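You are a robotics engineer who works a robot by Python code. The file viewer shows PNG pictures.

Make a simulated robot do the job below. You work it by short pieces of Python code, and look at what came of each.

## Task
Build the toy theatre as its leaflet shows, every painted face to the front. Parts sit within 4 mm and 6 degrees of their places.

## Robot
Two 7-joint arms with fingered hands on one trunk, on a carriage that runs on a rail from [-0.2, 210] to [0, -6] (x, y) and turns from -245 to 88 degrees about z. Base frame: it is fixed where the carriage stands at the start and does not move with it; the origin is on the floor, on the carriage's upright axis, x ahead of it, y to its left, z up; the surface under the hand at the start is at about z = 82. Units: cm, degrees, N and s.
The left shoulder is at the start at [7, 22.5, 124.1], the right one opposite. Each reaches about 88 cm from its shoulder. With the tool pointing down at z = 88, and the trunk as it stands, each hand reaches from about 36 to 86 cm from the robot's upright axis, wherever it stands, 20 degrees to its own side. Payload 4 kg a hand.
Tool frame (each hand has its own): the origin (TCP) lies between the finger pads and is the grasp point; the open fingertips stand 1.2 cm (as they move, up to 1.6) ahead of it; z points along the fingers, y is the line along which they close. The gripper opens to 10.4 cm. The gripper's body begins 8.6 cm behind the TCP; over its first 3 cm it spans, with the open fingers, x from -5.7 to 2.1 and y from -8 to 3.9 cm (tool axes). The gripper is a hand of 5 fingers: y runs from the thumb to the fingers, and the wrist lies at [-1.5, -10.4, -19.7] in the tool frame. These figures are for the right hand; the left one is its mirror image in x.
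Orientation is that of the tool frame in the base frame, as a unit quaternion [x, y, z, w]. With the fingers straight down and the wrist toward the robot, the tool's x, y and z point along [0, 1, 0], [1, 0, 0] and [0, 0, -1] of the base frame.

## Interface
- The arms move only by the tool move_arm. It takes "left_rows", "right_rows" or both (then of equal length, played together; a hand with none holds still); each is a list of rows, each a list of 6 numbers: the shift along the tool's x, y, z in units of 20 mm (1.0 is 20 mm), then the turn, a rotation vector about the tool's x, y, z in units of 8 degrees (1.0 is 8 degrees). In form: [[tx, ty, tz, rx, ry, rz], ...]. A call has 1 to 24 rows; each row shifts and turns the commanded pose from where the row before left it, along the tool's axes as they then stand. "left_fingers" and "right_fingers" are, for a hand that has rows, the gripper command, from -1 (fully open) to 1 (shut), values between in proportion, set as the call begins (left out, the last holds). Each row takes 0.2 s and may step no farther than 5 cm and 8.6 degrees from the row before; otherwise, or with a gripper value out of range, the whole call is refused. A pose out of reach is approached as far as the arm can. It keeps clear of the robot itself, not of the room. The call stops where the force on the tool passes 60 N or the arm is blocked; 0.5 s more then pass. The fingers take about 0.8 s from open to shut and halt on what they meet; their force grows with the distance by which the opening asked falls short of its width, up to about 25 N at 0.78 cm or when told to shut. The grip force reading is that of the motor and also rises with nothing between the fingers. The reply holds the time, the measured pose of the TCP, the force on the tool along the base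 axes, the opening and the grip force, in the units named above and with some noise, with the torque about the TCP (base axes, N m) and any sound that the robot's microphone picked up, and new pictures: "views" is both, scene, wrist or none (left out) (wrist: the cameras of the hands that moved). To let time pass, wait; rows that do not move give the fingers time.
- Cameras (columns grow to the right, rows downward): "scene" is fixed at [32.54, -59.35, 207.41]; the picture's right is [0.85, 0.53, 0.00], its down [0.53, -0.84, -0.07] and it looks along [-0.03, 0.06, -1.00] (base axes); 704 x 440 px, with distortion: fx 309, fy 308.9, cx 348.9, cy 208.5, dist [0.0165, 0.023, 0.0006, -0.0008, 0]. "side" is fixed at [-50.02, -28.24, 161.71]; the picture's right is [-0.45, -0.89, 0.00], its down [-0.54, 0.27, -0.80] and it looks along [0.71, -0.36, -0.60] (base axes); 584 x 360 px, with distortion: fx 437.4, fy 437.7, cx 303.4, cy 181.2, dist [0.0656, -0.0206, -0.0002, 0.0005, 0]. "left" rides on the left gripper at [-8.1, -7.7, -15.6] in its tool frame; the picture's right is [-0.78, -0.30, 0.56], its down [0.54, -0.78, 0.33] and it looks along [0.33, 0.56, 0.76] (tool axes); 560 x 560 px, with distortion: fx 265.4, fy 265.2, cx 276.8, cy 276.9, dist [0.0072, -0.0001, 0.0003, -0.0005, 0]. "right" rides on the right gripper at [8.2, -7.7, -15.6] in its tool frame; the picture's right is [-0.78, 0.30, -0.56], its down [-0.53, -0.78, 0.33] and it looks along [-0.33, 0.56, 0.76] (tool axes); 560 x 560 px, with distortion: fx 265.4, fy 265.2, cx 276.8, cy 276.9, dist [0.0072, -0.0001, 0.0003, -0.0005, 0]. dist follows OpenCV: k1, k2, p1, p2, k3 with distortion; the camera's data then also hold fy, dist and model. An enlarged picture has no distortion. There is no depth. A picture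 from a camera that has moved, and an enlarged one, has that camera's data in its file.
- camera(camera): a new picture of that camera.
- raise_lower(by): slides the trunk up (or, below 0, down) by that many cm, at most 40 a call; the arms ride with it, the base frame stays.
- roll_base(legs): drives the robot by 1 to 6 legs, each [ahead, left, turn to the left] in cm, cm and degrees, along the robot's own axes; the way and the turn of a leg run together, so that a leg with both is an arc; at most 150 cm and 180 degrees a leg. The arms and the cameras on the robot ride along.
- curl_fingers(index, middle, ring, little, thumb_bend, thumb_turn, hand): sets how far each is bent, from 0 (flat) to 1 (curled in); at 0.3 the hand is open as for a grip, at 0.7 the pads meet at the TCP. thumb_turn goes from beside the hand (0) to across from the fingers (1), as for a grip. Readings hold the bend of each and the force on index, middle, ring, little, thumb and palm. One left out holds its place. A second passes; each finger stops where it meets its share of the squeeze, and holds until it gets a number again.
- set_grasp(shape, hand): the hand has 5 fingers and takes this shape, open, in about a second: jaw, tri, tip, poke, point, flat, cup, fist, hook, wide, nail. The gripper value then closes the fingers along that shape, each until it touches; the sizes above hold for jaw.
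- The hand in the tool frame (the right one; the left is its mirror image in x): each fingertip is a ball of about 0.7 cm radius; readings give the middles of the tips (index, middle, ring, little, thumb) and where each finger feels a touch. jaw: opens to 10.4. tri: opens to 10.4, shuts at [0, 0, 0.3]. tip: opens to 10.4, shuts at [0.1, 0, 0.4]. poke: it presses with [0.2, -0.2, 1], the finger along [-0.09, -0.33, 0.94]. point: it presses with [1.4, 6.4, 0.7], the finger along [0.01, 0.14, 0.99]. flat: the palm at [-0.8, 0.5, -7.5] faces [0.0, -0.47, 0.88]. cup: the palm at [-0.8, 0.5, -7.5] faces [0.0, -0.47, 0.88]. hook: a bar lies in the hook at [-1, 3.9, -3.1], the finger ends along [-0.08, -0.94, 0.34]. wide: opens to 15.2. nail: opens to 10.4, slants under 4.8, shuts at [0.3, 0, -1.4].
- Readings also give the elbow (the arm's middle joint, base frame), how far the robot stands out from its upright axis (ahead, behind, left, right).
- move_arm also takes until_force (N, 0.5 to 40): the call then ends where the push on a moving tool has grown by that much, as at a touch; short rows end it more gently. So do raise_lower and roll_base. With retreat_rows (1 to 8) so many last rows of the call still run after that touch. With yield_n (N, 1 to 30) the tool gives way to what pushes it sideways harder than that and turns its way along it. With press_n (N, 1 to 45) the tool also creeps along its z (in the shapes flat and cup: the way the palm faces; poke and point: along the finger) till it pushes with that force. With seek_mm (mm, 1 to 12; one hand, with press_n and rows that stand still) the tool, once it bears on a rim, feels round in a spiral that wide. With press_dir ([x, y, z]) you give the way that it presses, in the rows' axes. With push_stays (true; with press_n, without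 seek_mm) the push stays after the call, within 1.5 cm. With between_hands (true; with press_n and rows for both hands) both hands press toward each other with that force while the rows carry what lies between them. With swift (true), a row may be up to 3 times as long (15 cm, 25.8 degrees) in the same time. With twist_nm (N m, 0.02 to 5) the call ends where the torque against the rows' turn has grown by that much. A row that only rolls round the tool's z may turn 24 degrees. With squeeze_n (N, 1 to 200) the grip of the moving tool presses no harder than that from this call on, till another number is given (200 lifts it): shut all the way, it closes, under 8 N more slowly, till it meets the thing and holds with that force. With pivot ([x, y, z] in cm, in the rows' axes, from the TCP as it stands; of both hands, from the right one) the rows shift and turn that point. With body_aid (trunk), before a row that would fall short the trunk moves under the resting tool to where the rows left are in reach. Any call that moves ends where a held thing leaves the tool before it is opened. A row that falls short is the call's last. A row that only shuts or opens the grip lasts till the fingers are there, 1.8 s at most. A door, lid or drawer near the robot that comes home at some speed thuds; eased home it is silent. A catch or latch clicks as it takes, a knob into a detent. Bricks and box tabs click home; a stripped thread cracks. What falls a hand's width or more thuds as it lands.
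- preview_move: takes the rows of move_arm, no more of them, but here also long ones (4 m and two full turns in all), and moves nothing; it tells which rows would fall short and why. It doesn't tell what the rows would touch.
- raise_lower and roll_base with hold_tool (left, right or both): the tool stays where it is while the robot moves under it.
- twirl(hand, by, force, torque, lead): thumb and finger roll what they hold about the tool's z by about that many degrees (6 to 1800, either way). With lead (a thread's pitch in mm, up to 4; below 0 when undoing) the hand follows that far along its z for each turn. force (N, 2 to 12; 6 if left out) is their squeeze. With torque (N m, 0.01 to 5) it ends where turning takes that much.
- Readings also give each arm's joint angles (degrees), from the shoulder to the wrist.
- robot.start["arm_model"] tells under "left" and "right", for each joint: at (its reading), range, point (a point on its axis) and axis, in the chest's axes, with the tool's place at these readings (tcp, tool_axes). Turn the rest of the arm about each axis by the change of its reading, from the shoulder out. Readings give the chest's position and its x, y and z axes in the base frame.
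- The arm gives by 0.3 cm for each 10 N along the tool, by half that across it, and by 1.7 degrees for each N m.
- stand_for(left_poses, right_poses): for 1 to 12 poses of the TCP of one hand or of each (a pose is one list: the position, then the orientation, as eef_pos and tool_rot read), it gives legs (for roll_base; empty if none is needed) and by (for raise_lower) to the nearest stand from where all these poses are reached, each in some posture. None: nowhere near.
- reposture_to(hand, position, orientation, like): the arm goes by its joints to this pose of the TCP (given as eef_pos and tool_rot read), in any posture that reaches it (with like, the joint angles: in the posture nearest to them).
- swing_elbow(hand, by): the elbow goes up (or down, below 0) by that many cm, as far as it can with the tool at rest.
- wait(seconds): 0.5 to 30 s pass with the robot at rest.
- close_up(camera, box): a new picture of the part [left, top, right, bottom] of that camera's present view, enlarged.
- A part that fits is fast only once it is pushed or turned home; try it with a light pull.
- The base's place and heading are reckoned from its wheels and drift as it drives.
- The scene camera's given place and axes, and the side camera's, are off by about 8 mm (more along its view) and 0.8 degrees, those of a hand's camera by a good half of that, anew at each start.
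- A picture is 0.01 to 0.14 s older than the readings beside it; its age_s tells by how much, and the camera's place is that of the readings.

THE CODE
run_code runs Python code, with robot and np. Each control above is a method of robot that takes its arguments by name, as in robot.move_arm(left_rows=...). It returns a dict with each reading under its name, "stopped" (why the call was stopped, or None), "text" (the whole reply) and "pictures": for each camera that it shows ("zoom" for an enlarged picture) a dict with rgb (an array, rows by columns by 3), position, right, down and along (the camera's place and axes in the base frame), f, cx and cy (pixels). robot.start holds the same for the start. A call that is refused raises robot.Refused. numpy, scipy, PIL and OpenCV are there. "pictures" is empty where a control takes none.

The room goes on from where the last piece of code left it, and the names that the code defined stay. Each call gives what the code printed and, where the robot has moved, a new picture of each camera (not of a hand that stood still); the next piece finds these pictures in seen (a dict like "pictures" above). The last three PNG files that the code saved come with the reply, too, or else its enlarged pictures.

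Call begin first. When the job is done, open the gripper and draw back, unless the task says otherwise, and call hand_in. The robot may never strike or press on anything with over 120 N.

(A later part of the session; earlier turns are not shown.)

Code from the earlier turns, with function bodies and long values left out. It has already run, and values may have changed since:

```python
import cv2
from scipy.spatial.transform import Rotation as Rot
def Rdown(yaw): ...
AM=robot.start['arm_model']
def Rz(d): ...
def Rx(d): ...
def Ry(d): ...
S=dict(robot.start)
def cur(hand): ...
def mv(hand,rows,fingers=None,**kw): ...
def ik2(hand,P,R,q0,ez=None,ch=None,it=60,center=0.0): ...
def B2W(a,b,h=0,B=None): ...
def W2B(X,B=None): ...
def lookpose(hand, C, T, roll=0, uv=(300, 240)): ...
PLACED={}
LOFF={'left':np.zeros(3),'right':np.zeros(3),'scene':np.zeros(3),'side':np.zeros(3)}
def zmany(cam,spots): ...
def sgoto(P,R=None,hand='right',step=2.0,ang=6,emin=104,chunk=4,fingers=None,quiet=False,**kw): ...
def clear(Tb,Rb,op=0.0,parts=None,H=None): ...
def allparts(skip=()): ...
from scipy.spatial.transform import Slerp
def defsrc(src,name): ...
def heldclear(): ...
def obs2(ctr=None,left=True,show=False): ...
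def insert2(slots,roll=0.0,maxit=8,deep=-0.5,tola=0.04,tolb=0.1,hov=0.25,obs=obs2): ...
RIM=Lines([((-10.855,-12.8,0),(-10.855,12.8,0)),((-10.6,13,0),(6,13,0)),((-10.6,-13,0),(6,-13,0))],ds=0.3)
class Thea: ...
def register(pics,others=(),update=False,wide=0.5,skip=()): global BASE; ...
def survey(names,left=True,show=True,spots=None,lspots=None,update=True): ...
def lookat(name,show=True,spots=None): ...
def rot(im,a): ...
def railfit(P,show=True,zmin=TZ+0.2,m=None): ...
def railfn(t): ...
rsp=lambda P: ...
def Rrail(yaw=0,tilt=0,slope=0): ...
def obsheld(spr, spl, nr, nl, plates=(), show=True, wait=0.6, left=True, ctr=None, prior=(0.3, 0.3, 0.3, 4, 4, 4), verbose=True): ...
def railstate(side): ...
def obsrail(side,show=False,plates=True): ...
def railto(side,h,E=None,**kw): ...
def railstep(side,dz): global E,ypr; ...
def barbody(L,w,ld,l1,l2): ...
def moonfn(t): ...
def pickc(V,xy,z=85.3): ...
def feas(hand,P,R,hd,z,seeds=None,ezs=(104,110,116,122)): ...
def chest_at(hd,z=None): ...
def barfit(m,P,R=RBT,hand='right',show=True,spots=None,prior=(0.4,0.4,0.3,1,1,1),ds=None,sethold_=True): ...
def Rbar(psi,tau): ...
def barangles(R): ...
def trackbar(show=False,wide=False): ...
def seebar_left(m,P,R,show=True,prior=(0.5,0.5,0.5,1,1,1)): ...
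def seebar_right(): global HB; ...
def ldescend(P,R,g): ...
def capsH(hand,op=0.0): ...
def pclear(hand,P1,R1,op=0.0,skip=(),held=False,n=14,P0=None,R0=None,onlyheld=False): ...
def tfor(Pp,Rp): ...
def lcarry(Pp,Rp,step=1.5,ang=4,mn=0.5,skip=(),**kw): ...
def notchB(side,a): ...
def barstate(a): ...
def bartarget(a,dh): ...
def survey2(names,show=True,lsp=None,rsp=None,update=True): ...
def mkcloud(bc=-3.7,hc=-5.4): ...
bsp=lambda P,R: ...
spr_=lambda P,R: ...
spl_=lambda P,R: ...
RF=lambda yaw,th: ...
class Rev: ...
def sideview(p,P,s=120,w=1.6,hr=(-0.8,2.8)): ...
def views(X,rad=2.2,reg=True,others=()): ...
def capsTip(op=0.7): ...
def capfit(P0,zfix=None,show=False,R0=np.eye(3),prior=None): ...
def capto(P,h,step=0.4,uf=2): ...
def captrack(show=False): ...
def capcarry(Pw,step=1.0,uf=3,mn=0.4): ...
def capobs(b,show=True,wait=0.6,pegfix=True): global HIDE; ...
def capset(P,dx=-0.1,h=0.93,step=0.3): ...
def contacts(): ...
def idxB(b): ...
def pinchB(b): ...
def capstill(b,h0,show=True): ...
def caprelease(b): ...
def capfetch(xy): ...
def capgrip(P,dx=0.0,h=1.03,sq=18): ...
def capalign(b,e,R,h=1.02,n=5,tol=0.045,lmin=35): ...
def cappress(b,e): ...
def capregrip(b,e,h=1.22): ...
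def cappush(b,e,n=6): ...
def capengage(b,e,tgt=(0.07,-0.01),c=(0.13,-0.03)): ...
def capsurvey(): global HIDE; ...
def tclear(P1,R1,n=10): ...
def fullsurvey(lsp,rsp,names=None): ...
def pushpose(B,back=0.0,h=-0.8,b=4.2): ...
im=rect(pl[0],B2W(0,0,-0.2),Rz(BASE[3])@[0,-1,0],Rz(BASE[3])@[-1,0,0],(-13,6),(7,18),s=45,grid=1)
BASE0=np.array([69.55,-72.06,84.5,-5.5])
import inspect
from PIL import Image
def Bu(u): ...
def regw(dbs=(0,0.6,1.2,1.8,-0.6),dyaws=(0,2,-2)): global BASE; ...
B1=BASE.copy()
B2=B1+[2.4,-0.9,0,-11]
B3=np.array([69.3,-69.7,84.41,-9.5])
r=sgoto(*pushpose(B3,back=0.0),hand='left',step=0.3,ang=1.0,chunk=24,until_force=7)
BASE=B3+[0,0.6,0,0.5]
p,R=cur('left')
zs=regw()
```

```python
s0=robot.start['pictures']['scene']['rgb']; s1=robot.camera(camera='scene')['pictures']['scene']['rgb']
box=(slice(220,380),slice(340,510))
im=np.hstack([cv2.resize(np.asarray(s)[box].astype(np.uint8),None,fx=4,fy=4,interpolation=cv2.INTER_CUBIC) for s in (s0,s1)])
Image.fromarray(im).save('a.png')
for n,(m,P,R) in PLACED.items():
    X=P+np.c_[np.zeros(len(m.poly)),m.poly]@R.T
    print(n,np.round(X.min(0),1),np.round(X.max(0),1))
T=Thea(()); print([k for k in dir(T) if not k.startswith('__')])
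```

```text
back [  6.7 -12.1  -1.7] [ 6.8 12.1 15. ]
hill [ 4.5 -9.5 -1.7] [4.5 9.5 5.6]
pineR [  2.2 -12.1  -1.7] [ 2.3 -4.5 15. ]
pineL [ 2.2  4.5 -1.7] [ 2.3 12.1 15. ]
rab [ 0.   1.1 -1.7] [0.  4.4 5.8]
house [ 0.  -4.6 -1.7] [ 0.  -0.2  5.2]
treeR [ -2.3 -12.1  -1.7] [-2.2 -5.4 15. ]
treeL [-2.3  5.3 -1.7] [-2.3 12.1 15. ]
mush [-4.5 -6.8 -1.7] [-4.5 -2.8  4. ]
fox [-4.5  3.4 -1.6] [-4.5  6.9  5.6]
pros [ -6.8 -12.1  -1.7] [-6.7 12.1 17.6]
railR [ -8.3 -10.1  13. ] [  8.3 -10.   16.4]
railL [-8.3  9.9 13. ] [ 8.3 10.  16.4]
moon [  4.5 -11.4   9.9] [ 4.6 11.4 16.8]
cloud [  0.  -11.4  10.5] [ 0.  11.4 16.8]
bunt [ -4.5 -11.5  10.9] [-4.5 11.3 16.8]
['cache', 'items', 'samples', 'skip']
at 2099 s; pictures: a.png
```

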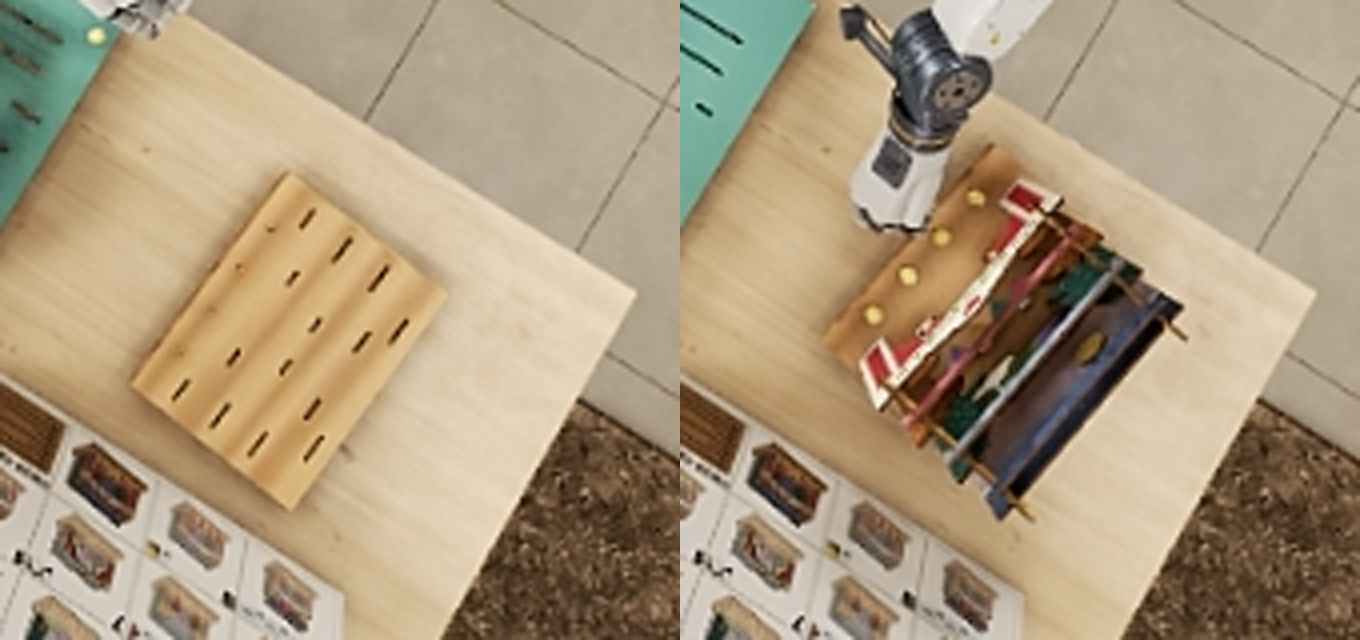

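```python
print(RIM.X.min(0),RIM.X.max(0))
bw=RIM.X[:,1].max(); amin,amax=RIM.X[:,0].min(),RIM.X[:,0].max(); ac=(amin+amax)/2; print(bw,ac)
H=capsTip(0.0)
def sidepose(B,a,back=0,h=-0.9,th=35,lean=0):
    Rt=Rdown(-90+B[3])@Rx(-th)@Ry(lean)
    tip=np.array([0.0,0.7,0.4])
    return B2W(a,bw+0.7+back,h,B)-Rt@tip,Rt
q0=S['left_joint angles']
for th in (25,35,45):
  for lean in (0,15,30):
    P,R=sidepose(BASE,ac-0.5,th=th,lean=lean)
    q,e,el=ik2('left',P,R,q0)
    P2,R2=sidepose(BASE0,ac-0.5,th=th,lean=lean); q2,e2,el2=ik2('left',P2,R2,q)
    Q=P+H[0]@R.T
    print(th,lean,np.round(P,1),np.round(R[:,2],2),np.round(q),round(e,2),np.round(q2),round(e2,2),[c for c in clear(W2B(P),Rz(-BASE[3])@R,H=H) if c[1]!='floor'][:2],'zmin',round((Q[:,2]-H[1]).min(),2))
print(AM['left']['range'])
```

```text
[-10.86 -13.     0.  ] [ 5.75 13.    0.  ]
13.0 -2.552500000000003
25 0 [ 68.7 -54.2  83.8] [-0.07 -0.42 -0.91] [  60.   30. -147.    3.   56.   57.   72.] 2.0 [  62.   27. -147.    4.   57.   50.   74.] 2.0 [(0.27, 'treeL', 4), (2.02, 'pineL', 10)] zmin 82.3
25 15 [ 68.6 -54.2  83.7] [ 0.18 -0.45 -0.88] [  64.   46. -110.   41.   38.   26.   41.] 0.0 [  64.   42. -106.   40.   41.   19.   38.] 0.0 [(0.5, 'treeL', 4), (1.63, 'pros', 2)] zmin 82.29
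25 30 [ 68.5 -54.2  83.7] [ 0.43 -0.45 -0.78] [ 37.  46. -52.  55. -15.   5.  48.] 0.0 [ 40.  41. -53.  52. -15.  -2.  48.] 0.0 [(0.78, 'pros', 2), (0.96, 'treeL', 0)] zmin 82.28
35 0 [ 68.7 -54.2  83.6] [-0.1  -0.56 -0.82] [  65.   38. -138.   24.   62.   55.   53.] 2.52 [  66.   34. -142.   24.   70.   50.   51.] 2.41 [(0.92, 'treeL', 1), (2.69, 'pineL', 7)] zmin 82.03
35 15 [ 68.6 -54.2  83.6] [ 0.16 -0.59 -0.79] [ 49.  44. -76.  35.  18.  33.  42.] 0.0 [ 49.  40. -73.  35.  20.  26.  39.] 0.0 [(1.03, 'treeL', 0), (2.12, 'pros', 2)] zmin 82.03
35 30 [ 68.5 -54.2  83.6] [ 0.41 -0.58 -0.71] [ 27.  36. -24.  50. -29.  17.  44.] 0.0 [ 29.  31. -22.  48. -30.  11.  42.] 0.0 [(1.08, 'treeL', 0), (1.35, 'pros', 2)] zmin 82.02
45 0 [ 68.7 -54.2  83.5] [-0.12 -0.7  -0.71] [  57.   40. -112.   24.   49.   59.   48.] 3.6 [  59.   37. -116.   24.   57.   53.   45.] 3.44 [(1.08, 'treeL', 0), (3.14, 'pros', 1)] zmin 81.79
45 15 [ 68.6 -54.2  83.5] [ 0.14 -0.72 -0.68] [ 44.  35. -56.  19.   7.  48.  40.] 0.0 [ 44.  33. -54.  21.   9.  40.  37.] 0.0 [(1.08, 'treeL', 0), (2.65, 'pros', 2)] zmin 81.79
45 30 [ 68.5 -54.2  83.4] [ 0.39 -0.69 -0.61] [ 26.  27.  -4.  41. -35.  32.  36.] 0.0 [ 29.  22.  -1.  39. -35.  26.  31.] 0.0 [(1.08, 'treeL', 0), (1.89, 'pros', 2)] zmin 81.78
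[[-66.0, 170.0], [-23.0, 147.0], [-147.0, 147.0], [2.0, 144.0], [-164.0, 164.0], [-115.0, 115.0], [-172.0, 172.0]]
at 2099 s; pictures: none, as the robot has not moved
```

```python
BASE[2]=84.45
def pathclr(P1,R1,op):
    P0,R0=cur('left'); sl=Slerp([0,1],Rot.from_matrix([R0,R1])); H=capsTip(op); out=[]
    for u in np.linspace(0,1,12):
        out.append([c for c in clear(W2B(P0+(np.asarray(P1)-P0)*u),Rz(-BASE[3])@sl(u).as_matrix(),H=H) if c[1]!='floor'][0])
    return min(out)
R0_=cur('left')[1]
Ps,Rs=sidepose(BASE,ac-0.6,back=2.5,h=2.5,th=35,lean=20)
way=[(B2W(-17,6,4),R0_),(B2W(-15,19,4),Rdown(-90+BASE[3])@Rx(-20)@Ry(25)),(Ps,Rs)]
for i,(P,R) in enumerate(way):
    c=pathclr(P,R,1.0); print('clr',c)
    assert c[0]>1.5
    r=sgoto(P,R,hand='left',step=1.5,ang=4,until_force=8)
    assert not r['stopped']
    if i==0: mv('left',[[0]*6]*5,0.85,squeeze_n=5); print(S['left_fingertips'])
zs=zmany('right',[(B2W(-4,10,4),14)])
Image.fromarray(zs[0]['rgb']).save('a.png')
```

```text
clr (6.63, 'pros', 10)
left p=[ 53.46 -60.16  88.37] F=[0.5 0.3 0.3] M=[0.04 0.   0.04] gap=5.96 ff=0.0 q=[  76.   39. -105.   75.   34.  -36.   30.] elbow [52.13, -20.23, 120.51] err 0.09 0.0
[[-0.07, 1.13, 0.41], [0.94, -0.42, -4.79], [2.47, -0.72, -5.48], [3.62, -0.79, -6.21], [-0.05, -1.21, 0.24]]
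clr (6.03, 'railL', 11)
left p=[ 57.71 -47.66  88.35] F=[ 0.6 -0.3 -0.1] M=[-0.01  0.02 -0.01] gap=0.76 ff=0.1 q=[ 47.  66. -79.  94. -12. -19.  64.] elbow [56.16, -2.59, 117.24] err 0.11 0.2
clr (2.53, 'treeL', 0)
left p=[ 68.82 -51.89  86.9 ] F=[ 0.8  0.1 -0.9] M=[ 0.01 -0.01 -0.03] gap=0.76 ff=0.1 q=[ 29.  46. -33.  54. -30.  23.  63.] elbow [50.18, -6.6, 107.75] err 0.19 0.3
at 2119 s; pictures: scene, left, side, a.png
```

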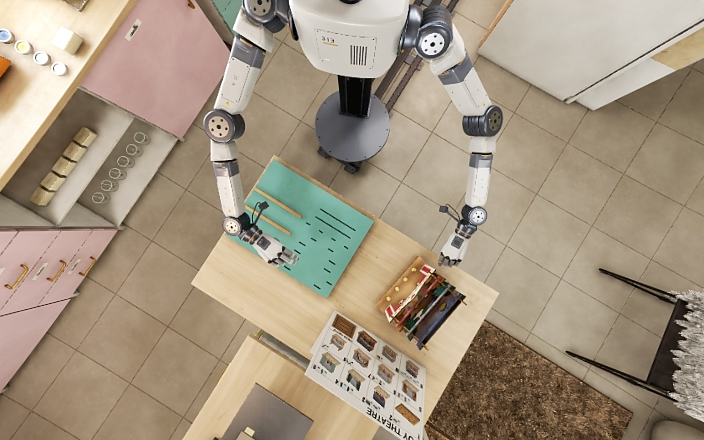

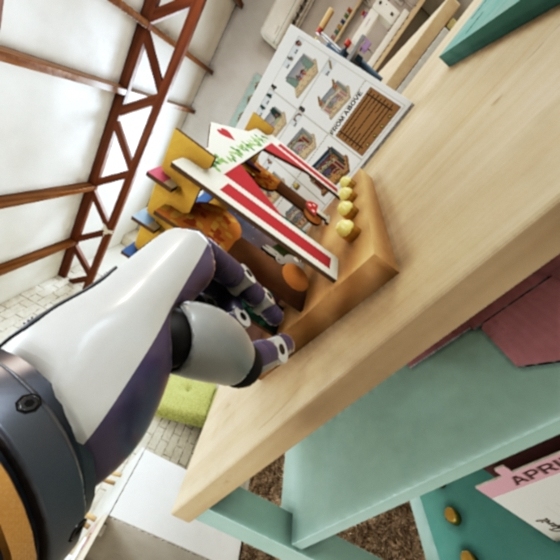

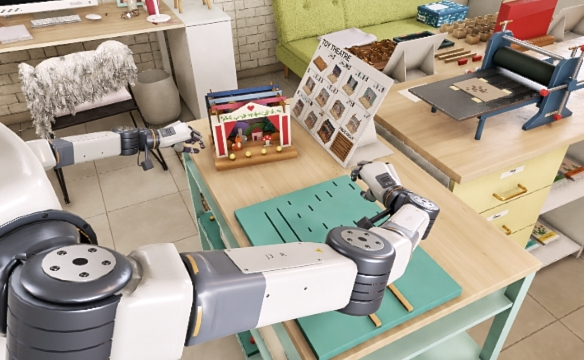

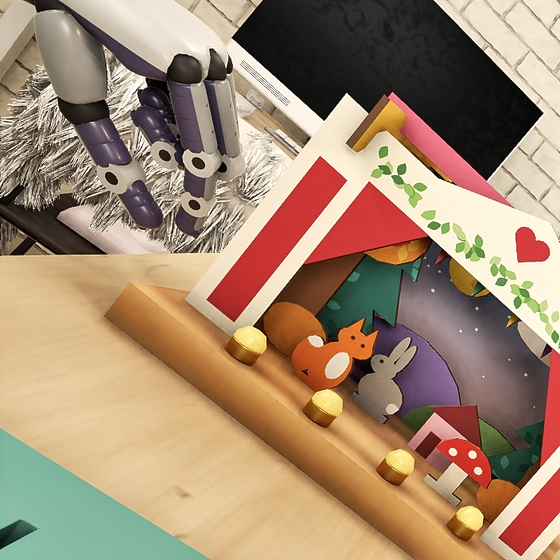

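```python
t=np.array(S['left_fingertips']); print(t)
def sidepose(B,a,back=0,h=-0.5,th=35,lean=20,yaw=None):
    Rt=Rdown(-90+(B[3] if yaw is None else yaw))@Rx(-th)@Ry(lean)
    return B2W(a,bw+0.7+back,h,B)-Rt@t[0],Rt
P,R=sidepose(BASE,-3.0,back=1.0)
print('cam',P+R@[-8.1,-7.7,-15.6],'thumb',P+R@t[4],'idx',P+R@t[0])
r=sgoto(*sidepose(BASE,-3.0,back=1.0,h=2.0),hand='left',step=0.6,until_force=3); assert not r['stopped']
r=sgoto(P,R,hand='left',step=0.3,until_force=2.5); print(r['stopped'])
if not r['stopped']:
    r=sgoto(*sidepose(BASE,-3.0,back=0.0),hand='left',step=0.2,until_force=5); print(r['stopped'])
    Bm=BASE+[0,-1.6,0,2.0]
    r=sgoto(*sidepose(Bm,-3.0,back=0.0,yaw=BASE[3]),hand='left',step=0.25,chunk=24,until_force=7); print(r['stopped'],S['left_finger forces'])
    BASE=Bm+[0,0.2,0,0]
    zs=regw(dbs=(0,0.5,-0.5))
    Image.fromarray(zs[0]['rgb']).save('a.png')
```

```text
[[-0.07  1.13  0.41]
 [ 0.94 -0.42 -4.79]
 [ 2.47 -0.72 -5.48]
 [ 3.62 -0.79 -6.21]
 [-0.05 -1.21  0.24]]
cam [ 58.46 -37.69  88.96] thumb [ 69.1  -52.04  82.74] idx [ 68.79 -54.03  83.95]
left p=[ 69.06 -52.76  86.15] F=[-0.5  0.4 -0.2] M=[ 0.   -0.02  0.01] gap=0.76 ff=0.1 q=[ 31.  44. -33.  50. -31.  24.  62.] elbow [49.69, -7.75, 107.14] err 0.18 0.5
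STOPPED: stopped in row 1 (left hand): the force on the tool changed by as much as was asked; the commanded pose now lies on the row's line, as far along as the tool got
left p=[ 68.96 -52.75  83.85] F=[ 0.  -1.1  0.7] M=[ 0.    0.01 -0.01] gap=0.71 ff=0.1 q=[ 31.  40. -31.  44. -30.  28.  57.] elbow [48.89, -9.64, 106.43] err 0.25 0.1
stopped in row 1 (left hand): the force on the tool changed by as much as was asked; the commanded pose now lies on the row's line, as far along as the tool got
at 2123 s; pictures: scene, left, side
```

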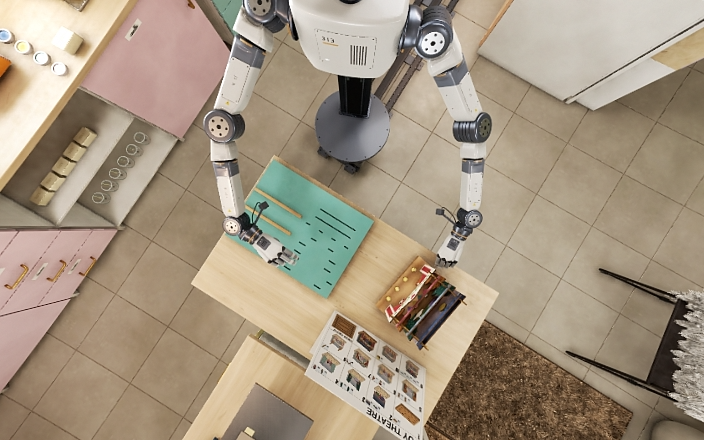

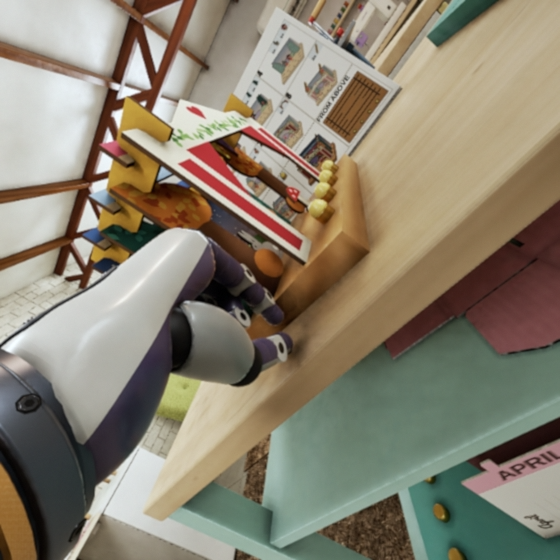

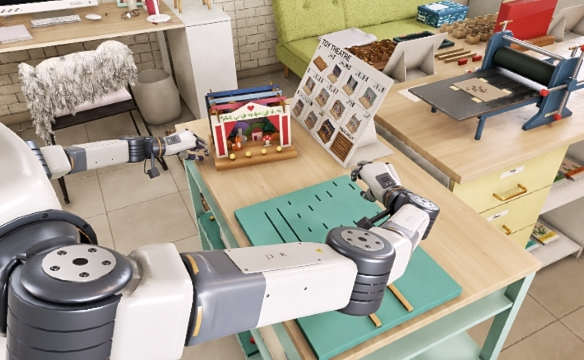

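```python
p,R=cur('left')
sgoto(p+[0,0.2,0.8],R,hand='left',step=0.4)
mv('left',[[0]*6]*6,1.0,squeeze_n=5)
t=np.array(S['left_fingertips']); print(t)
P,R=sidepose(BASE,-3.0,back=0.8,th=32)
print('thumb',P+R@t[4],'idx',P+R@t[0], [c for c in clear(W2B(sidepose(BASE,-3.0,th=32)[0]),Rz(-BASE[3])@R,H=capsTip(0)) if c[1]!='floor'][:2])
r=sgoto(P,R,hand='left',step=0.2,ang=1,until_force=3); print(r['stopped'])
if not r['stopped']:
    r=sgoto(*sidepose(BASE,-3.0,back=0.0,th=32),hand='left',step=0.2,until_force=6); print(r['stopped'])
    Bm=BASE+[0,-1.6,0,2.0]
    r=sgoto(*sidepose(Bm,-3.0,back=0.0,th=32,yaw=BASE[3]),hand='left',step=0.25,chunk=24,until_force=7); print(r['stopped'],S['left_finger forces'])
    BASE=Bm+[0,0.2,0,0]
    zs=regw(dbs=(0,0.5,-0.5))
    Image.fromarray(zs[0]['rgb']).save('a.png')
```

```text
left p=[ 68.83 -52.64  84.66] F=[-0.6  0.2  0.9] M=[0.01 0.01 0.  ] gap=0.82 ff=0.1 q=[ 31.  42. -32.  46. -30.  26.  59.] elbow [49.29, -8.87, 106.68] err 0.16 0.0
[[-0.17  0.39  0.43]
 [ 0.87 -0.3  -5.77]
 [ 2.43 -0.6  -6.45]
 [ 3.68 -0.58 -6.93]
 [-0.02 -0.6   0.26]]
thumb [ 69.  -53.3  83.6] idx [ 68.76 -54.22  83.95] [(0.62, 'treeL', 0), (1.7, 'pros', 2)]
left p=[ 68.95 -53.71  84.16] F=[ 0.3 -0.5 -0.4] M=[0.01 0.02 0.  ] gap=0.01 ff=5.1 q=[ 34.  41. -36.  44. -33.  25.  62.] elbow [49.55, -10.27, 107.21] err 0.10 0.4
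None
left p=[ 68.88 -54.38  84.  ] F=[ 0.2  0.8 -0.5] M=[0.01 0.04 0.06] gap=0.01 ff=4.9 q=[ 36.  40. -38.  43. -33.  25.  62.] elbow [49.48, -11.14, 107.05] err 0.21 0.3
None
left p=[ 68.17 -55.87  84.16] F=[-0.6  3.7 -0.4] M=[ 0.03  0.01 -0.04] gap=0.01 ff=4.8 q=[ 38.  39. -39.  42. -34.  23.  63.] elbow [49.07, -12.32, 107.13] err 0.22 0.6
None [0.0, 0.1, 0.0, 0.1, 0.0, 0.0]
pred [ 69.19 -70.42  84.45  -8.02] meas [ 68.97 -70.2   84.6   -8.95] inl 0.70 [-0.16 -0.1  -0.92]
at 2131 s; pictures: scene, left, side, a.png
```

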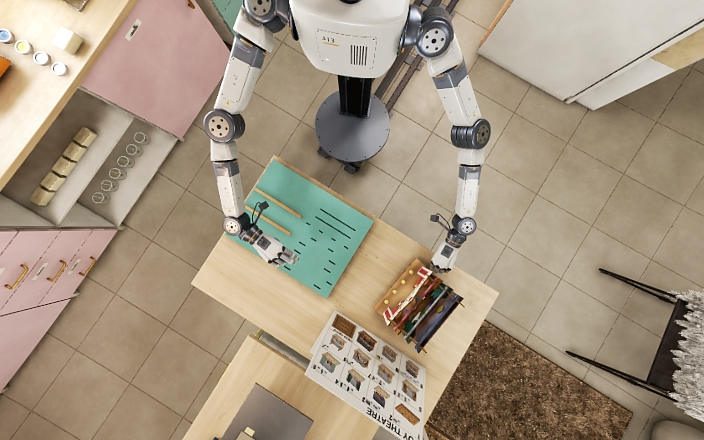

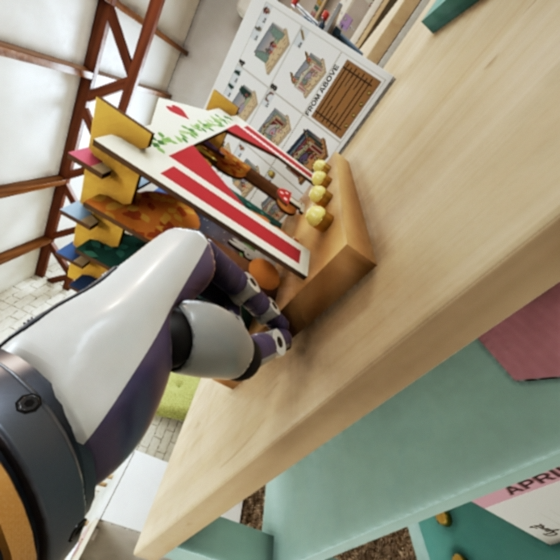

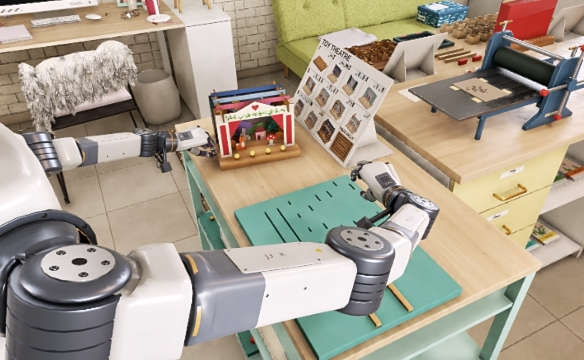

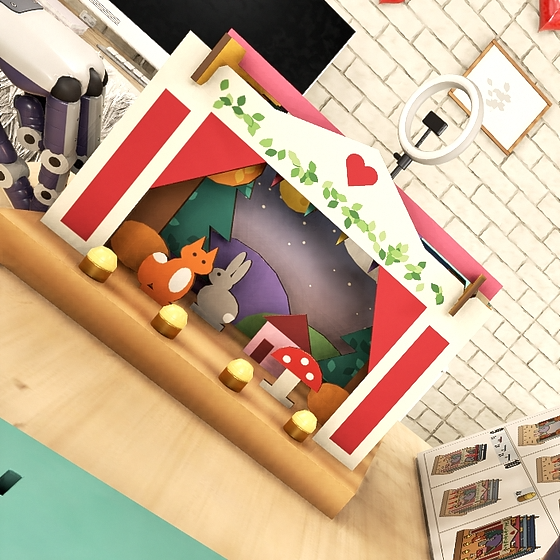

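```python
p,R=cur('left')
r=sgoto(p+[-0.25,-1.8,-0.1],R,hand='left',step=0.25,chunk=24,until_force=7); print(r['stopped'])
p,R=cur('left')
r=sgoto(p+[0.3,3.0,0.8],R,hand='left',step=0.6,until_force=8)
p,R=cur('left')
r=sgoto(p+[0.0,5.0,5.0],R,hand='left',step=1.2,until_force=8)
BASE=BASE+[-0.1,-1.7,0,2.2]
zs=regw(dbs=(0,0.5,-0.5))
Image.fromarray(zs[0]['rgb']).save('a.png')
s1=robot.camera(camera='scene')['pictures']['scene']['rgb']
im=np.hstack([cv2.resize(np.asarray(s)[box].astype(np.uint8),None,fx=4,fy=4,interpolation=cv2.INTER_CUBIC) for s in (s0,s1)])
Image.fromarray(im).save('b.png')
```

```text
left p=[ 67.97 -57.72  84.06] F=[0.5 4.7 0.8] M=[ 0.02 -0.03 -0.02] gap=0.01 ff=5.0 q=[ 41.  36. -40.  37. -35.  24.  62.] elbow [48.06, -14.6, 107.31] err 0.07 0.0
None
left p=[ 68.18 -54.88  84.99] F=[ 0.5  1.3 -1. ] M=[-0.01 -0.02 -0.03] gap=0.01 ff=4.9 q=[ 36.  42. -40.  46. -34.  22.  65.] elbow [49.87, -10.53, 107.93] err 0.22 0.2
left p=[ 68.1  -49.96  89.88] F=[ 0.  -0.4 -0.2] M=[ 0.    0.02 -0.01] gap=0.01 ff=5.0 q=[ 28.  56. -41.  67. -31.  14.  72.] elbow [53.36, -2.85, 110.8] err 0.16 0.5
pred [ 68.87 -71.9   84.6   -6.75] meas [ 68.83 -71.96  84.61  -7.86] inl 0.70 [-0.16 -0.16 -1.11]
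at 2139 s; pictures: scene, left, side, a.png, b.png
```

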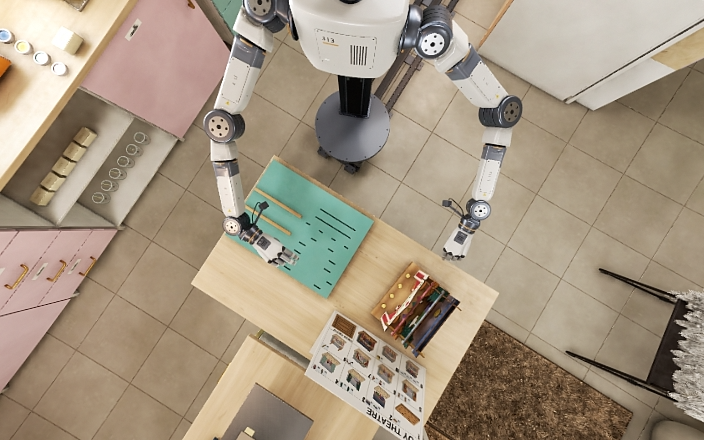

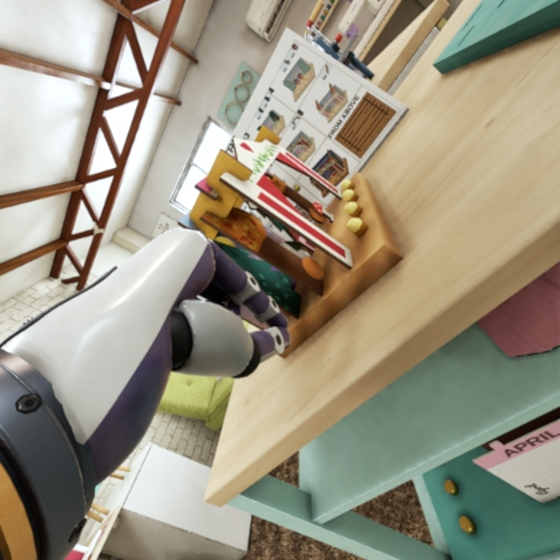

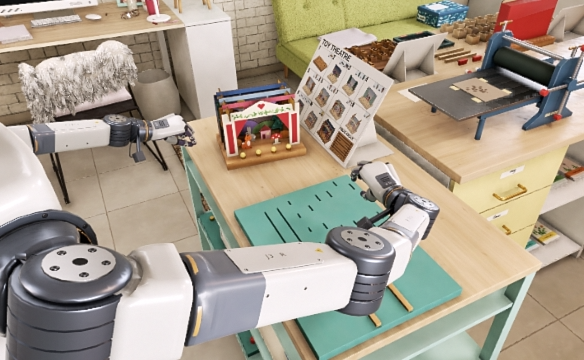

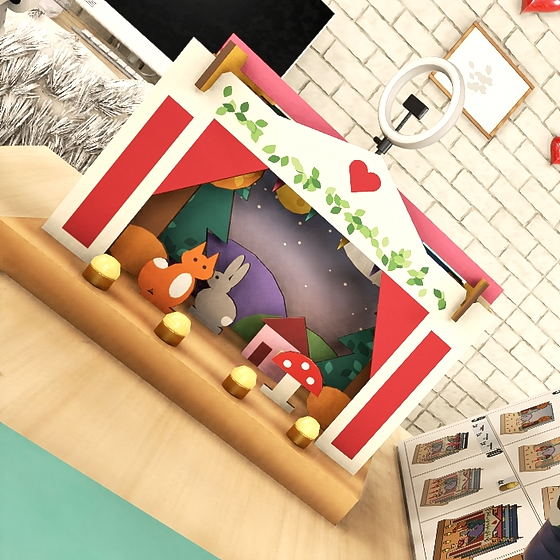

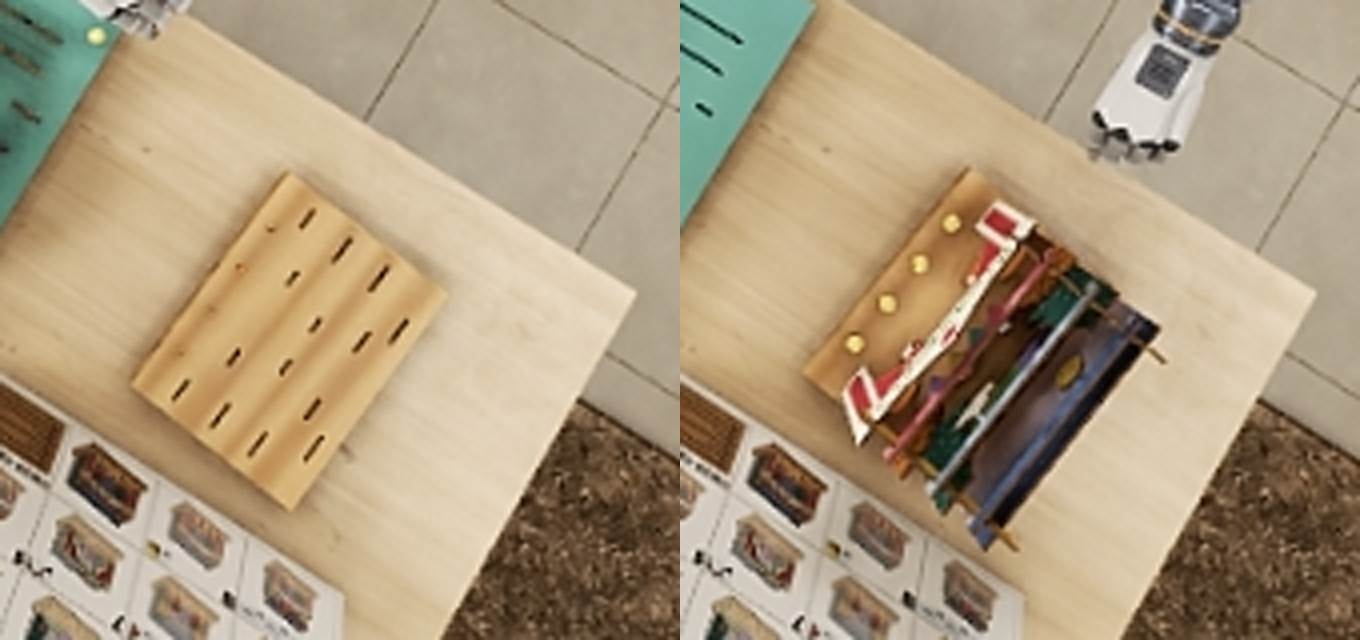

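```python
p,R=cur('left')
r=sgoto(p+[-6,4,12],R,hand='left',step=2.0,until_force=10)
mv('left',[[0]*6]*5,-1.0,squeeze_n=200)
best=None
C=np.array([44.,-38,117]); T=B2W(-1,0,8)
for roll in (-60,-40,-20,0,20,40,60):
    P,Rl=lookpose('left',C,T,roll,uv=(330,170))
    q,e,el=ik2('left',P,Rl,S['left_joint angles'])
    print(roll,np.round(P,1),np.round(q),round(e,2),np.round(el),round(np.degrees(Rot.from_matrix(cur('left')[1].T@Rl).magnitude())),pathclr(P,Rl,5.0))
```

```text
left p=[ 62.27 -45.99 101.89] F=[-0.2  0.7 -1.1] M=[-0.02  0.03 -0.02] gap=0.01 ff=5.1 q=[ 47.  80. -68.  99. -21.  -4.  83.] elbow [56.34, 3.83, 123.37] err 0.17 0.0
-60 [ 47.7 -45.6  99.8] [ 50.  73. -74. 123.  15. -52. 145.] 0.0 [ 56.   0. 121.] 97 (8.97, 'pros', 0)
-40 [ 50.8 -43.6 100. ] [ 63.  77. -85. 122.  22. -51. 122.] 0.0 [ 57.   1. 124.] 79 (8.97, 'pros', 0)
-20 [ 54.  -42.2 101.2] [ 73.  79. -90. 120.  30. -53.  98.] 0.0 [ 57.   2. 125.] 62 (8.97, 'pros', 0)
0 [ 56.9 -41.7 103.4] [ 84.  78. -97. 118.  35. -56.  75.] 0.0 [ 57.   1. 127.] 48 (8.97, 'pros', 0)
20 [ 59.3 -42.1 106.2] [  95.   76. -104.  116.   38.  -61.   55.] 0.0 [ 57.  -0. 128.] 39 (8.97, 'pros', 0)
40 [ 60.7 -43.3 109.3] [ 105.   71. -111.  114.   38.  -64.   38.] 0.0 [ 57.  -3. 130.] 39 (8.97, 'pros', 0)
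60 [ 61.1 -45.3 112.4] [ 113.   65. -120.  113.   38.  -66.   23.] 0.0 [ 57.  -6. 133.] 48 (8.97, 'pros', 0)
at 2148 s; pictures: scene, left, side
```

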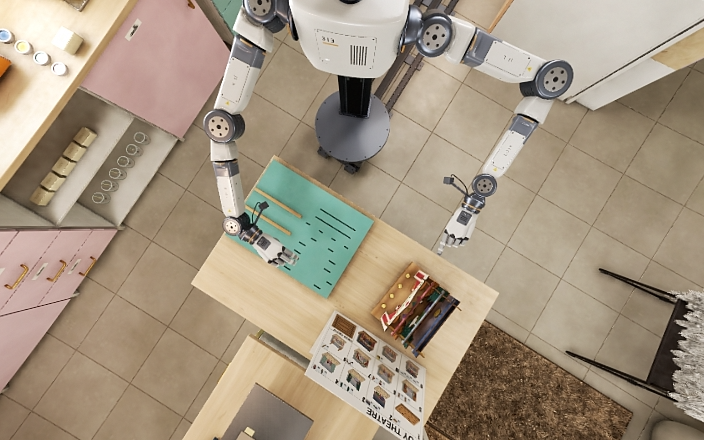

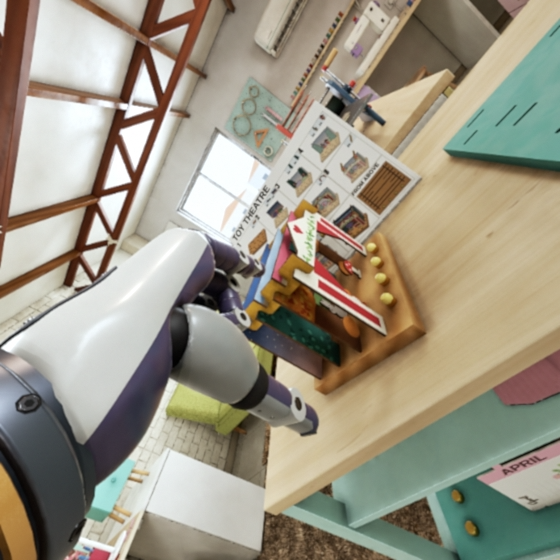

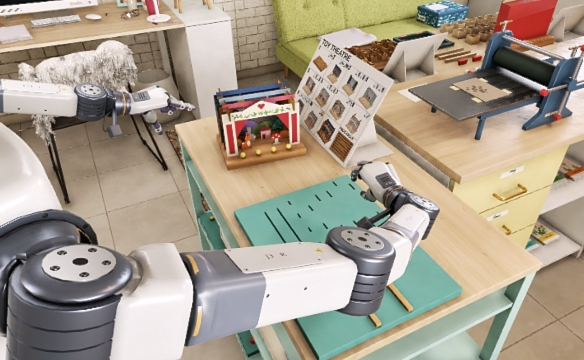

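```python
P,Rl=lookpose('left',C,T,20,uv=(330,170))
r=sgoto(P,Rl,hand='left',step=2.0,ang=5,until_force=10)
robot.wait(seconds=1.0)
# first find the left camera's offset against the present pose
zl=zmany('left',[(B2W(-1,0,8),17)])
B0=BASE.copy(); res=[]
for d in ([0,0,0],[.5,0,0],[-.5,0,0],[0,.5,0],[0,-.5,0]):
    BASE=B0+np.r_[d,0]; ps,info=register(zl,update=True); res.append((info['inl']/info['ntot'],BASE.copy()))
    if res[-1][0]>0.6: break
print(res); BASE=max(res,key=lambda t:t[0])[1]; LOFF['right']=LOFF['right']+B0[:3]-BASE[:3]
lsp=[(B2W(-1,0,8),17),(B2W(-2,5,6),8),(B2W(-2,-5,6),8),(B2W(0,0,14),11)]
rsp=[(B2W(-4,0,8),15),(B2W(-2,4,4),7),(B2W(-2,-4,4),7),(B2W(-4,0,14),9)]
pl,pr=fullsurvey(lsp,rsp)
for n,(m,P_,R_) in PLACED.items(): print(n,np.round(P_,2),end=' | ')
Image.fromarray(np.asarray(pl[0]['rgb']).astype(np.uint8)).save('a.png')
Image.fromarray(np.asarray(pl[3]['rgb']).astype(np.uint8)).save('b.png')
Image.fromarray(np.asarray(pr[0]['rgb']).astype(np.uint8)).save('c.png')
```

```text
left p=[ 59.12 -42.16 106.2 ] F=[0.6 0.6 0.2] M=[0.   0.03 0.01] gap=10.18 ff=0.0 q=[ 88.  76. -97. 116.  37. -62.  54.] elbow [57.38, -0.32, 127.67] err 0.17 0.4
[(0.601161665053243, array([ 68.88, -71.87,  84.55,  -7.97]))]
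base [ 68.85 -71.81  84.57  -7.89] l 3584/5220 r 3414/4371
  back   [6.76 0.03 0.04] [ 0.5 -0.9 -0.3] 143/185
  hill   [ 4.5 -0.  -0. ] [-0.1  4.6 -0.2] 255/332
  pineR  [ 2.29 -9.97 -0.01] [-0.3 -0.3 -0.1] 319/381
  pineL  [ 2.26 10.01  0.02] [ 0.6 -0.2 -0. ] 399/497
  rab    [0.01 2.61 0.01] [-0.4 -0.7  0.5] 730/821
  house  [ 0.03 -2.39 -0.01] [-0.6 -0.4  0. ] 1099/1299
  treeR  [-2.2  -9.99  0.  ] [ 0.1 -0.3  0.1] 425/483
  treeL  [-2.24  9.99  0.02] [ 0.5 -0.1  0.1] 590/632
  mush   [-4.48 -4.78 -0.  ] [-0.3  0.   0.1] 1275/1470
  fox    [-4.52  4.81  0.13] [-0.6  0.4  0. ] 1125/1435
  pros   [-6.74  0.02  0.01] [ 0.1 -0.1  0.1] 3380/3951
  railR  [  0.04 -10.01  16.39] [0.2 0.4 0.1] 470/676
  railL  [ 0.02  9.96 16.44] [0.1 0.2 0.2] 869/938
  moon   [ 4.57 -0.03 16.79] [-0.   2.   0.1] 555/673
  cloud  [ 0.    0.08 16.83] [0.1 1.6 0.2] 628/708
  bunt   [-4.45 -0.1  16.8 ] [0.1 0.1 0.1] 1152/1242
back [6.76 0.01 0.03] | hill [4.5 0.  0. ] | pineR [  2.27 -10.01   0.01] | pineL [ 2.23 10.    0.02] | rab [0.   2.61 0.  ] | house [ 0.   -2.39  0.  ] | treeR [-2.23 -9.96  0.01] | treeL [-2.27  9.96  0.02] | mush [-4.51 -4.77  0.01] | fox [-4.5   4.8   0.12] | pros [-6.73  0.03  0.01] | railR [  0.02 -10.03  16.42] | railL [-0.03  9.96 16.43] | moon [ 4.58  0.03 16.78] | cloud [ 0.04  0.02 16.8 ] | bunt [-4.52 -0.14 16.81] |
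at 2152 s; pictures: scene, left, side, a.png, b.png, c.png
```

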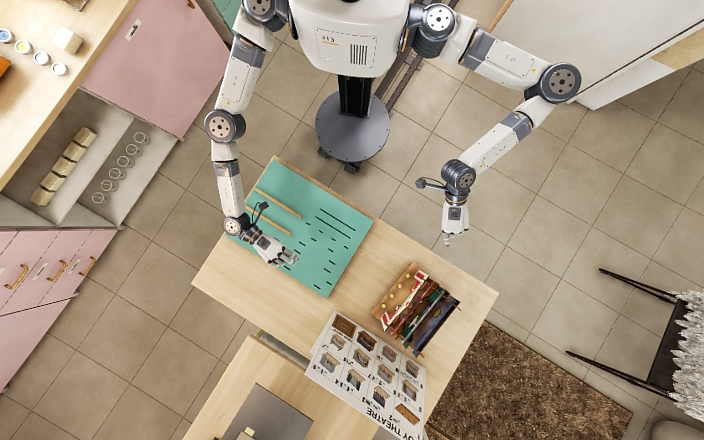

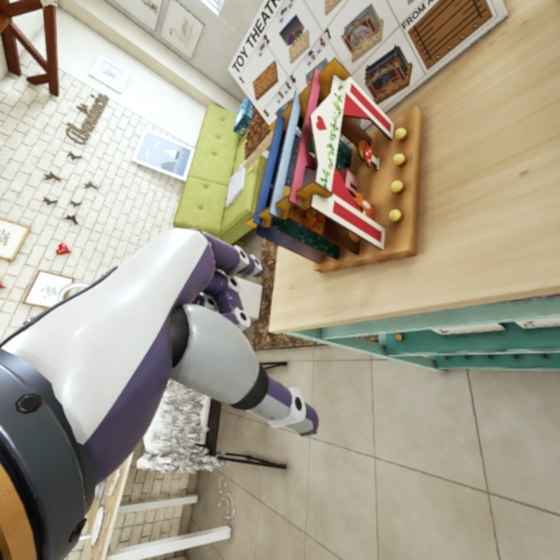

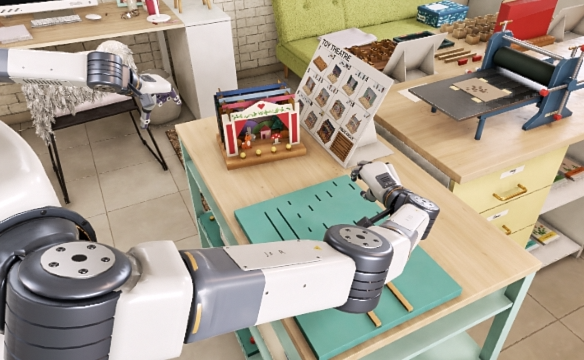

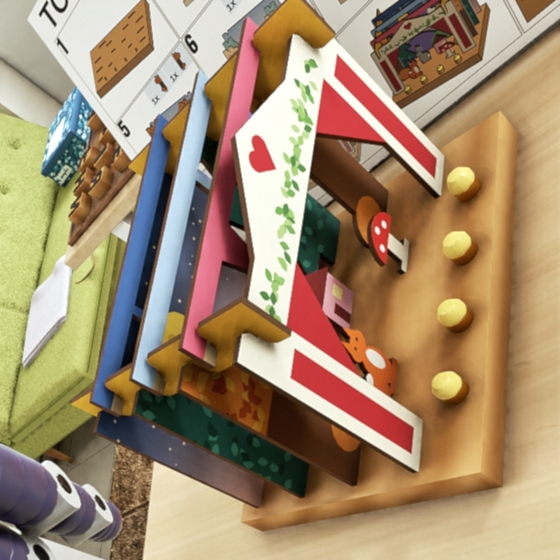

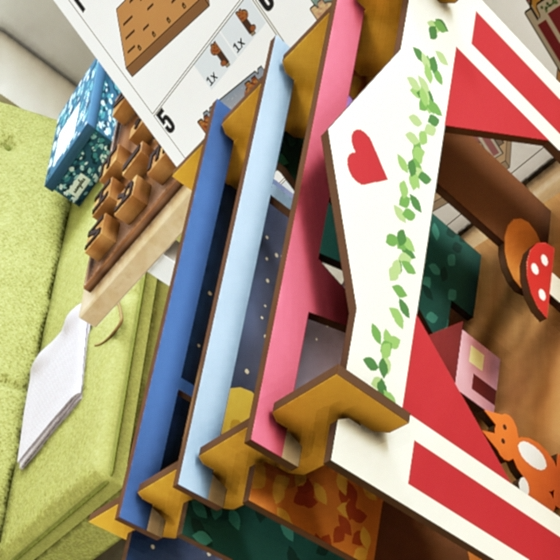

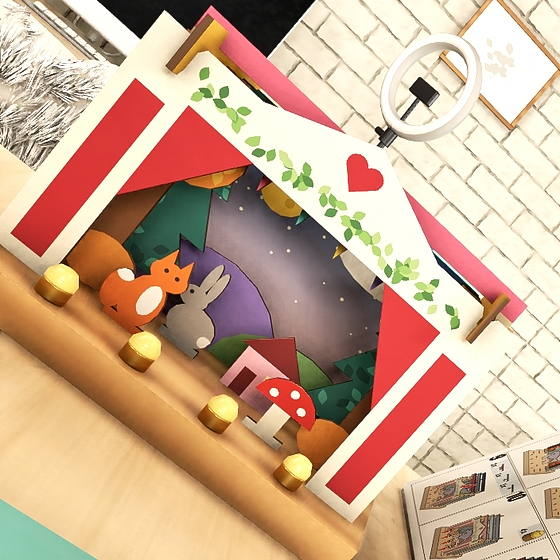

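```python
cands=[]
for bb,hh in ((36,14),(40,14),(40,20),(34,22)):
  for roll in (-60,-40,-20,0,20,40,60):
    for uv in ((330,170),(360,240),(300,120)):
        C=B2W(4.5,bb,hh); T=B2W(4.5,0,6)
        P,Rl=lookpose('left',C,T,roll,uv=uv)
        q,e,el=ik2('left',P,Rl,S['left_joint angles'])
        c=pathclr(P,Rl,5.0)
        if e<0.1 and c[0]>5 and q[3]>25: cands.append((round(np.degrees(Rot.from_matrix(cur('left')[1].T@Rl).magnitude())),bb,hh,roll,uv,np.round(P,1),np.round(q),np.round(el),c))
for c in sorted(cands,key=lambda c:c[0])[:12]: print(c)
```

```text
at 2152 s; pictures: none, as the robot has not moved
```

```python
cands=[]
for aa,bb,hh in ((4.5,38,14),(4.5,42,20),(4.5,34,26),(2,40,16),(4.5,28,34),(4.5,46,24)):
  for roll in (-90,-60,-30,0,30,60):
    for uv in ((330,170),(420,260),(400,380),(200,150)):
        C=B2W(aa,bb,hh); T=B2W(4.5,0,6)
        P,Rl=lookpose('left',C,T,roll,uv=uv)
        q,e,el=ik2('left',P,Rl,S['left_joint angles'])
        c=pathclr(P,Rl,5.0)
        if c[0]>4: cands.append((round(e,1),round(np.degrees(Rot.from_matrix(cur('left')[1].T@Rl).magnitude())),aa,bb,hh,roll,uv,np.round(P,1),np.round(q),np.round(el),c))
for c in sorted(cands,key=lambda c:c[:2])[:16]: print(c)
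```

```text
(np.float64(0.0), 64, 4.5, 28, 34, -60, (420, 260), array([ 80.2, -50.3, 100.5]), array([ 75.,  47., -82.,  19., 127., -47.,   2.]), array([ 54., -17., 122.]), (8.3, 'back', 0))
(np.float64(0.0), 68, 2, 40, 16, 60, (330, 170), array([ 84.9, -49.6, 100.7]), array([  72.,   53., -101.,   26.,   15.,   44.,   17.]), array([ 55., -13., 121.]), (6.93, 'back', 0))
(np.float64(0.0), 71, 4.5, 46, 24, 60, (330, 170), array([ 87.1, -44.4, 106.6]), array([  69.,   60.,  -67.,   29.,  144.,  -53., -141.]), array([ 57.,  -9., 123.]), (12.31, 'bunt', 0))
(np.float64(0.0), 74, 2, 40, 16, 60, (200, 150), array([ 87.1, -47.8,  96.5]), array([  87.,   47., -147.,   33.,   30.,   25.,   16.]), array([ 55., -17., 126.]), (8.19, 'back', 0))
(np.float64(0.0), 79, 4.5, 42, 20, 60, (200, 150), array([ 88.9, -46.4,  99.4]), array([  74.,   51.,  -87.,   25.,  132.,  -38., -137.]), array([ 55., -14., 122.]), (9.45, 'back', 0))
(np.float64(0.0), 80, 4.5, 46, 24, 60, (200, 150), array([ 89.5, -42.2, 102.7]), array([  80.,   61.,  -95.,   39.,  127.,  -38., -128.]), array([ 57.,  -9., 125.]), (12.12, 'treeL', 0))
(np.float64(0.0), 89, 4.5, 28, 34, -90, (330, 170), array([ 70. , -49.1, 101.3]), array([ 74.,  50., -85.,  25., 138., -68.,  17.]), array([ 55., -15., 122.]), (6.83, 'pineL', 0))
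(np.float64(0.0), 90, 4.5, 28, 34, -90, (420, 260), array([ 75.3, -49.1, 100. ]), array([ 75.,  60., -88.,  50., 110., -43.,  56.]), array([ 57.,  -9., 124.]), (9.8, 'back', 0))
(np.float64(0.0), 97, 4.5, 34, 26, -90, (420, 260), array([ 75.5, -47.6,  93.8]), array([ 57.,  59., -76.,  44., 142., -32.,  24.]), array([ 56.,  -8., 118.]), (10.58, 'back', 0))
(np.float64(0.0), 97, 4.5, 46, 24, -90, (330, 170), array([ 71.6, -37.6,  94.9]), array([ 49.,  54., -65.,  16., 164., -77., -16.]), array([ 54.,  -9., 115.]), (12.66, 'pros', 0))
(np.float64(0.0), 101, 4.5, 46, 24, -90, (420, 260), array([ 76.8, -38.3,  93.5]), array([ 34.,  68., -56.,  48., 164., -37.,   1.]), array([ 55.,  -0., 117.]), (12.74, 'pros', 0))
(np.float64(0.0), 103, 4.5, 42, 20, -90, (420, 260), array([ 76.1, -43. ,  90.1]), array([ 39.,  55., -52.,  33., 160., -41.,  -3.]), array([ 54.,  -6., 113.]), (11.91, 'pros', 0))
(np.float64(0.0), 107, 2, 40, 16, -90, (420, 260), array([ 74. , -45.9,  87.1]), array([  61.,   47., -137.,   30.,   74.,   47.,  145.]), array([ 54., -13., 116.]), (11.03, 'pros', 0))
(np.float64(0.0), 116, 2, 40, 16, 30, (400, 380), array([ 69. , -50.1, 101.9]), array([ 72.,  53., -96.,  30.,  -4.,  80.,  -3.]), array([ 55., -13., 121.]), (7.83, 'pros', 0))
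(np.float64(0.0), 118, 4.5, 42, 20, 30, (400, 380), array([ 70.7, -48. , 104.5]), array([  81.,   47., -131.,   17.,   20.,   93.,   -3.]), array([ 55., -17., 124.]), (10.74, 'pros', 0))
(np.float64(0.0), 118, 4.5, 46, 24, 30, (400, 380), array([ 71.2, -44. , 107.6]), array([  91.,   59., -122.,   34.,    3.,   87.,    1.]), array([ 57., -10., 128.]), (12.75, 'pros', 0))
at 2152 s; pictures: none, as the robot has not moved
```

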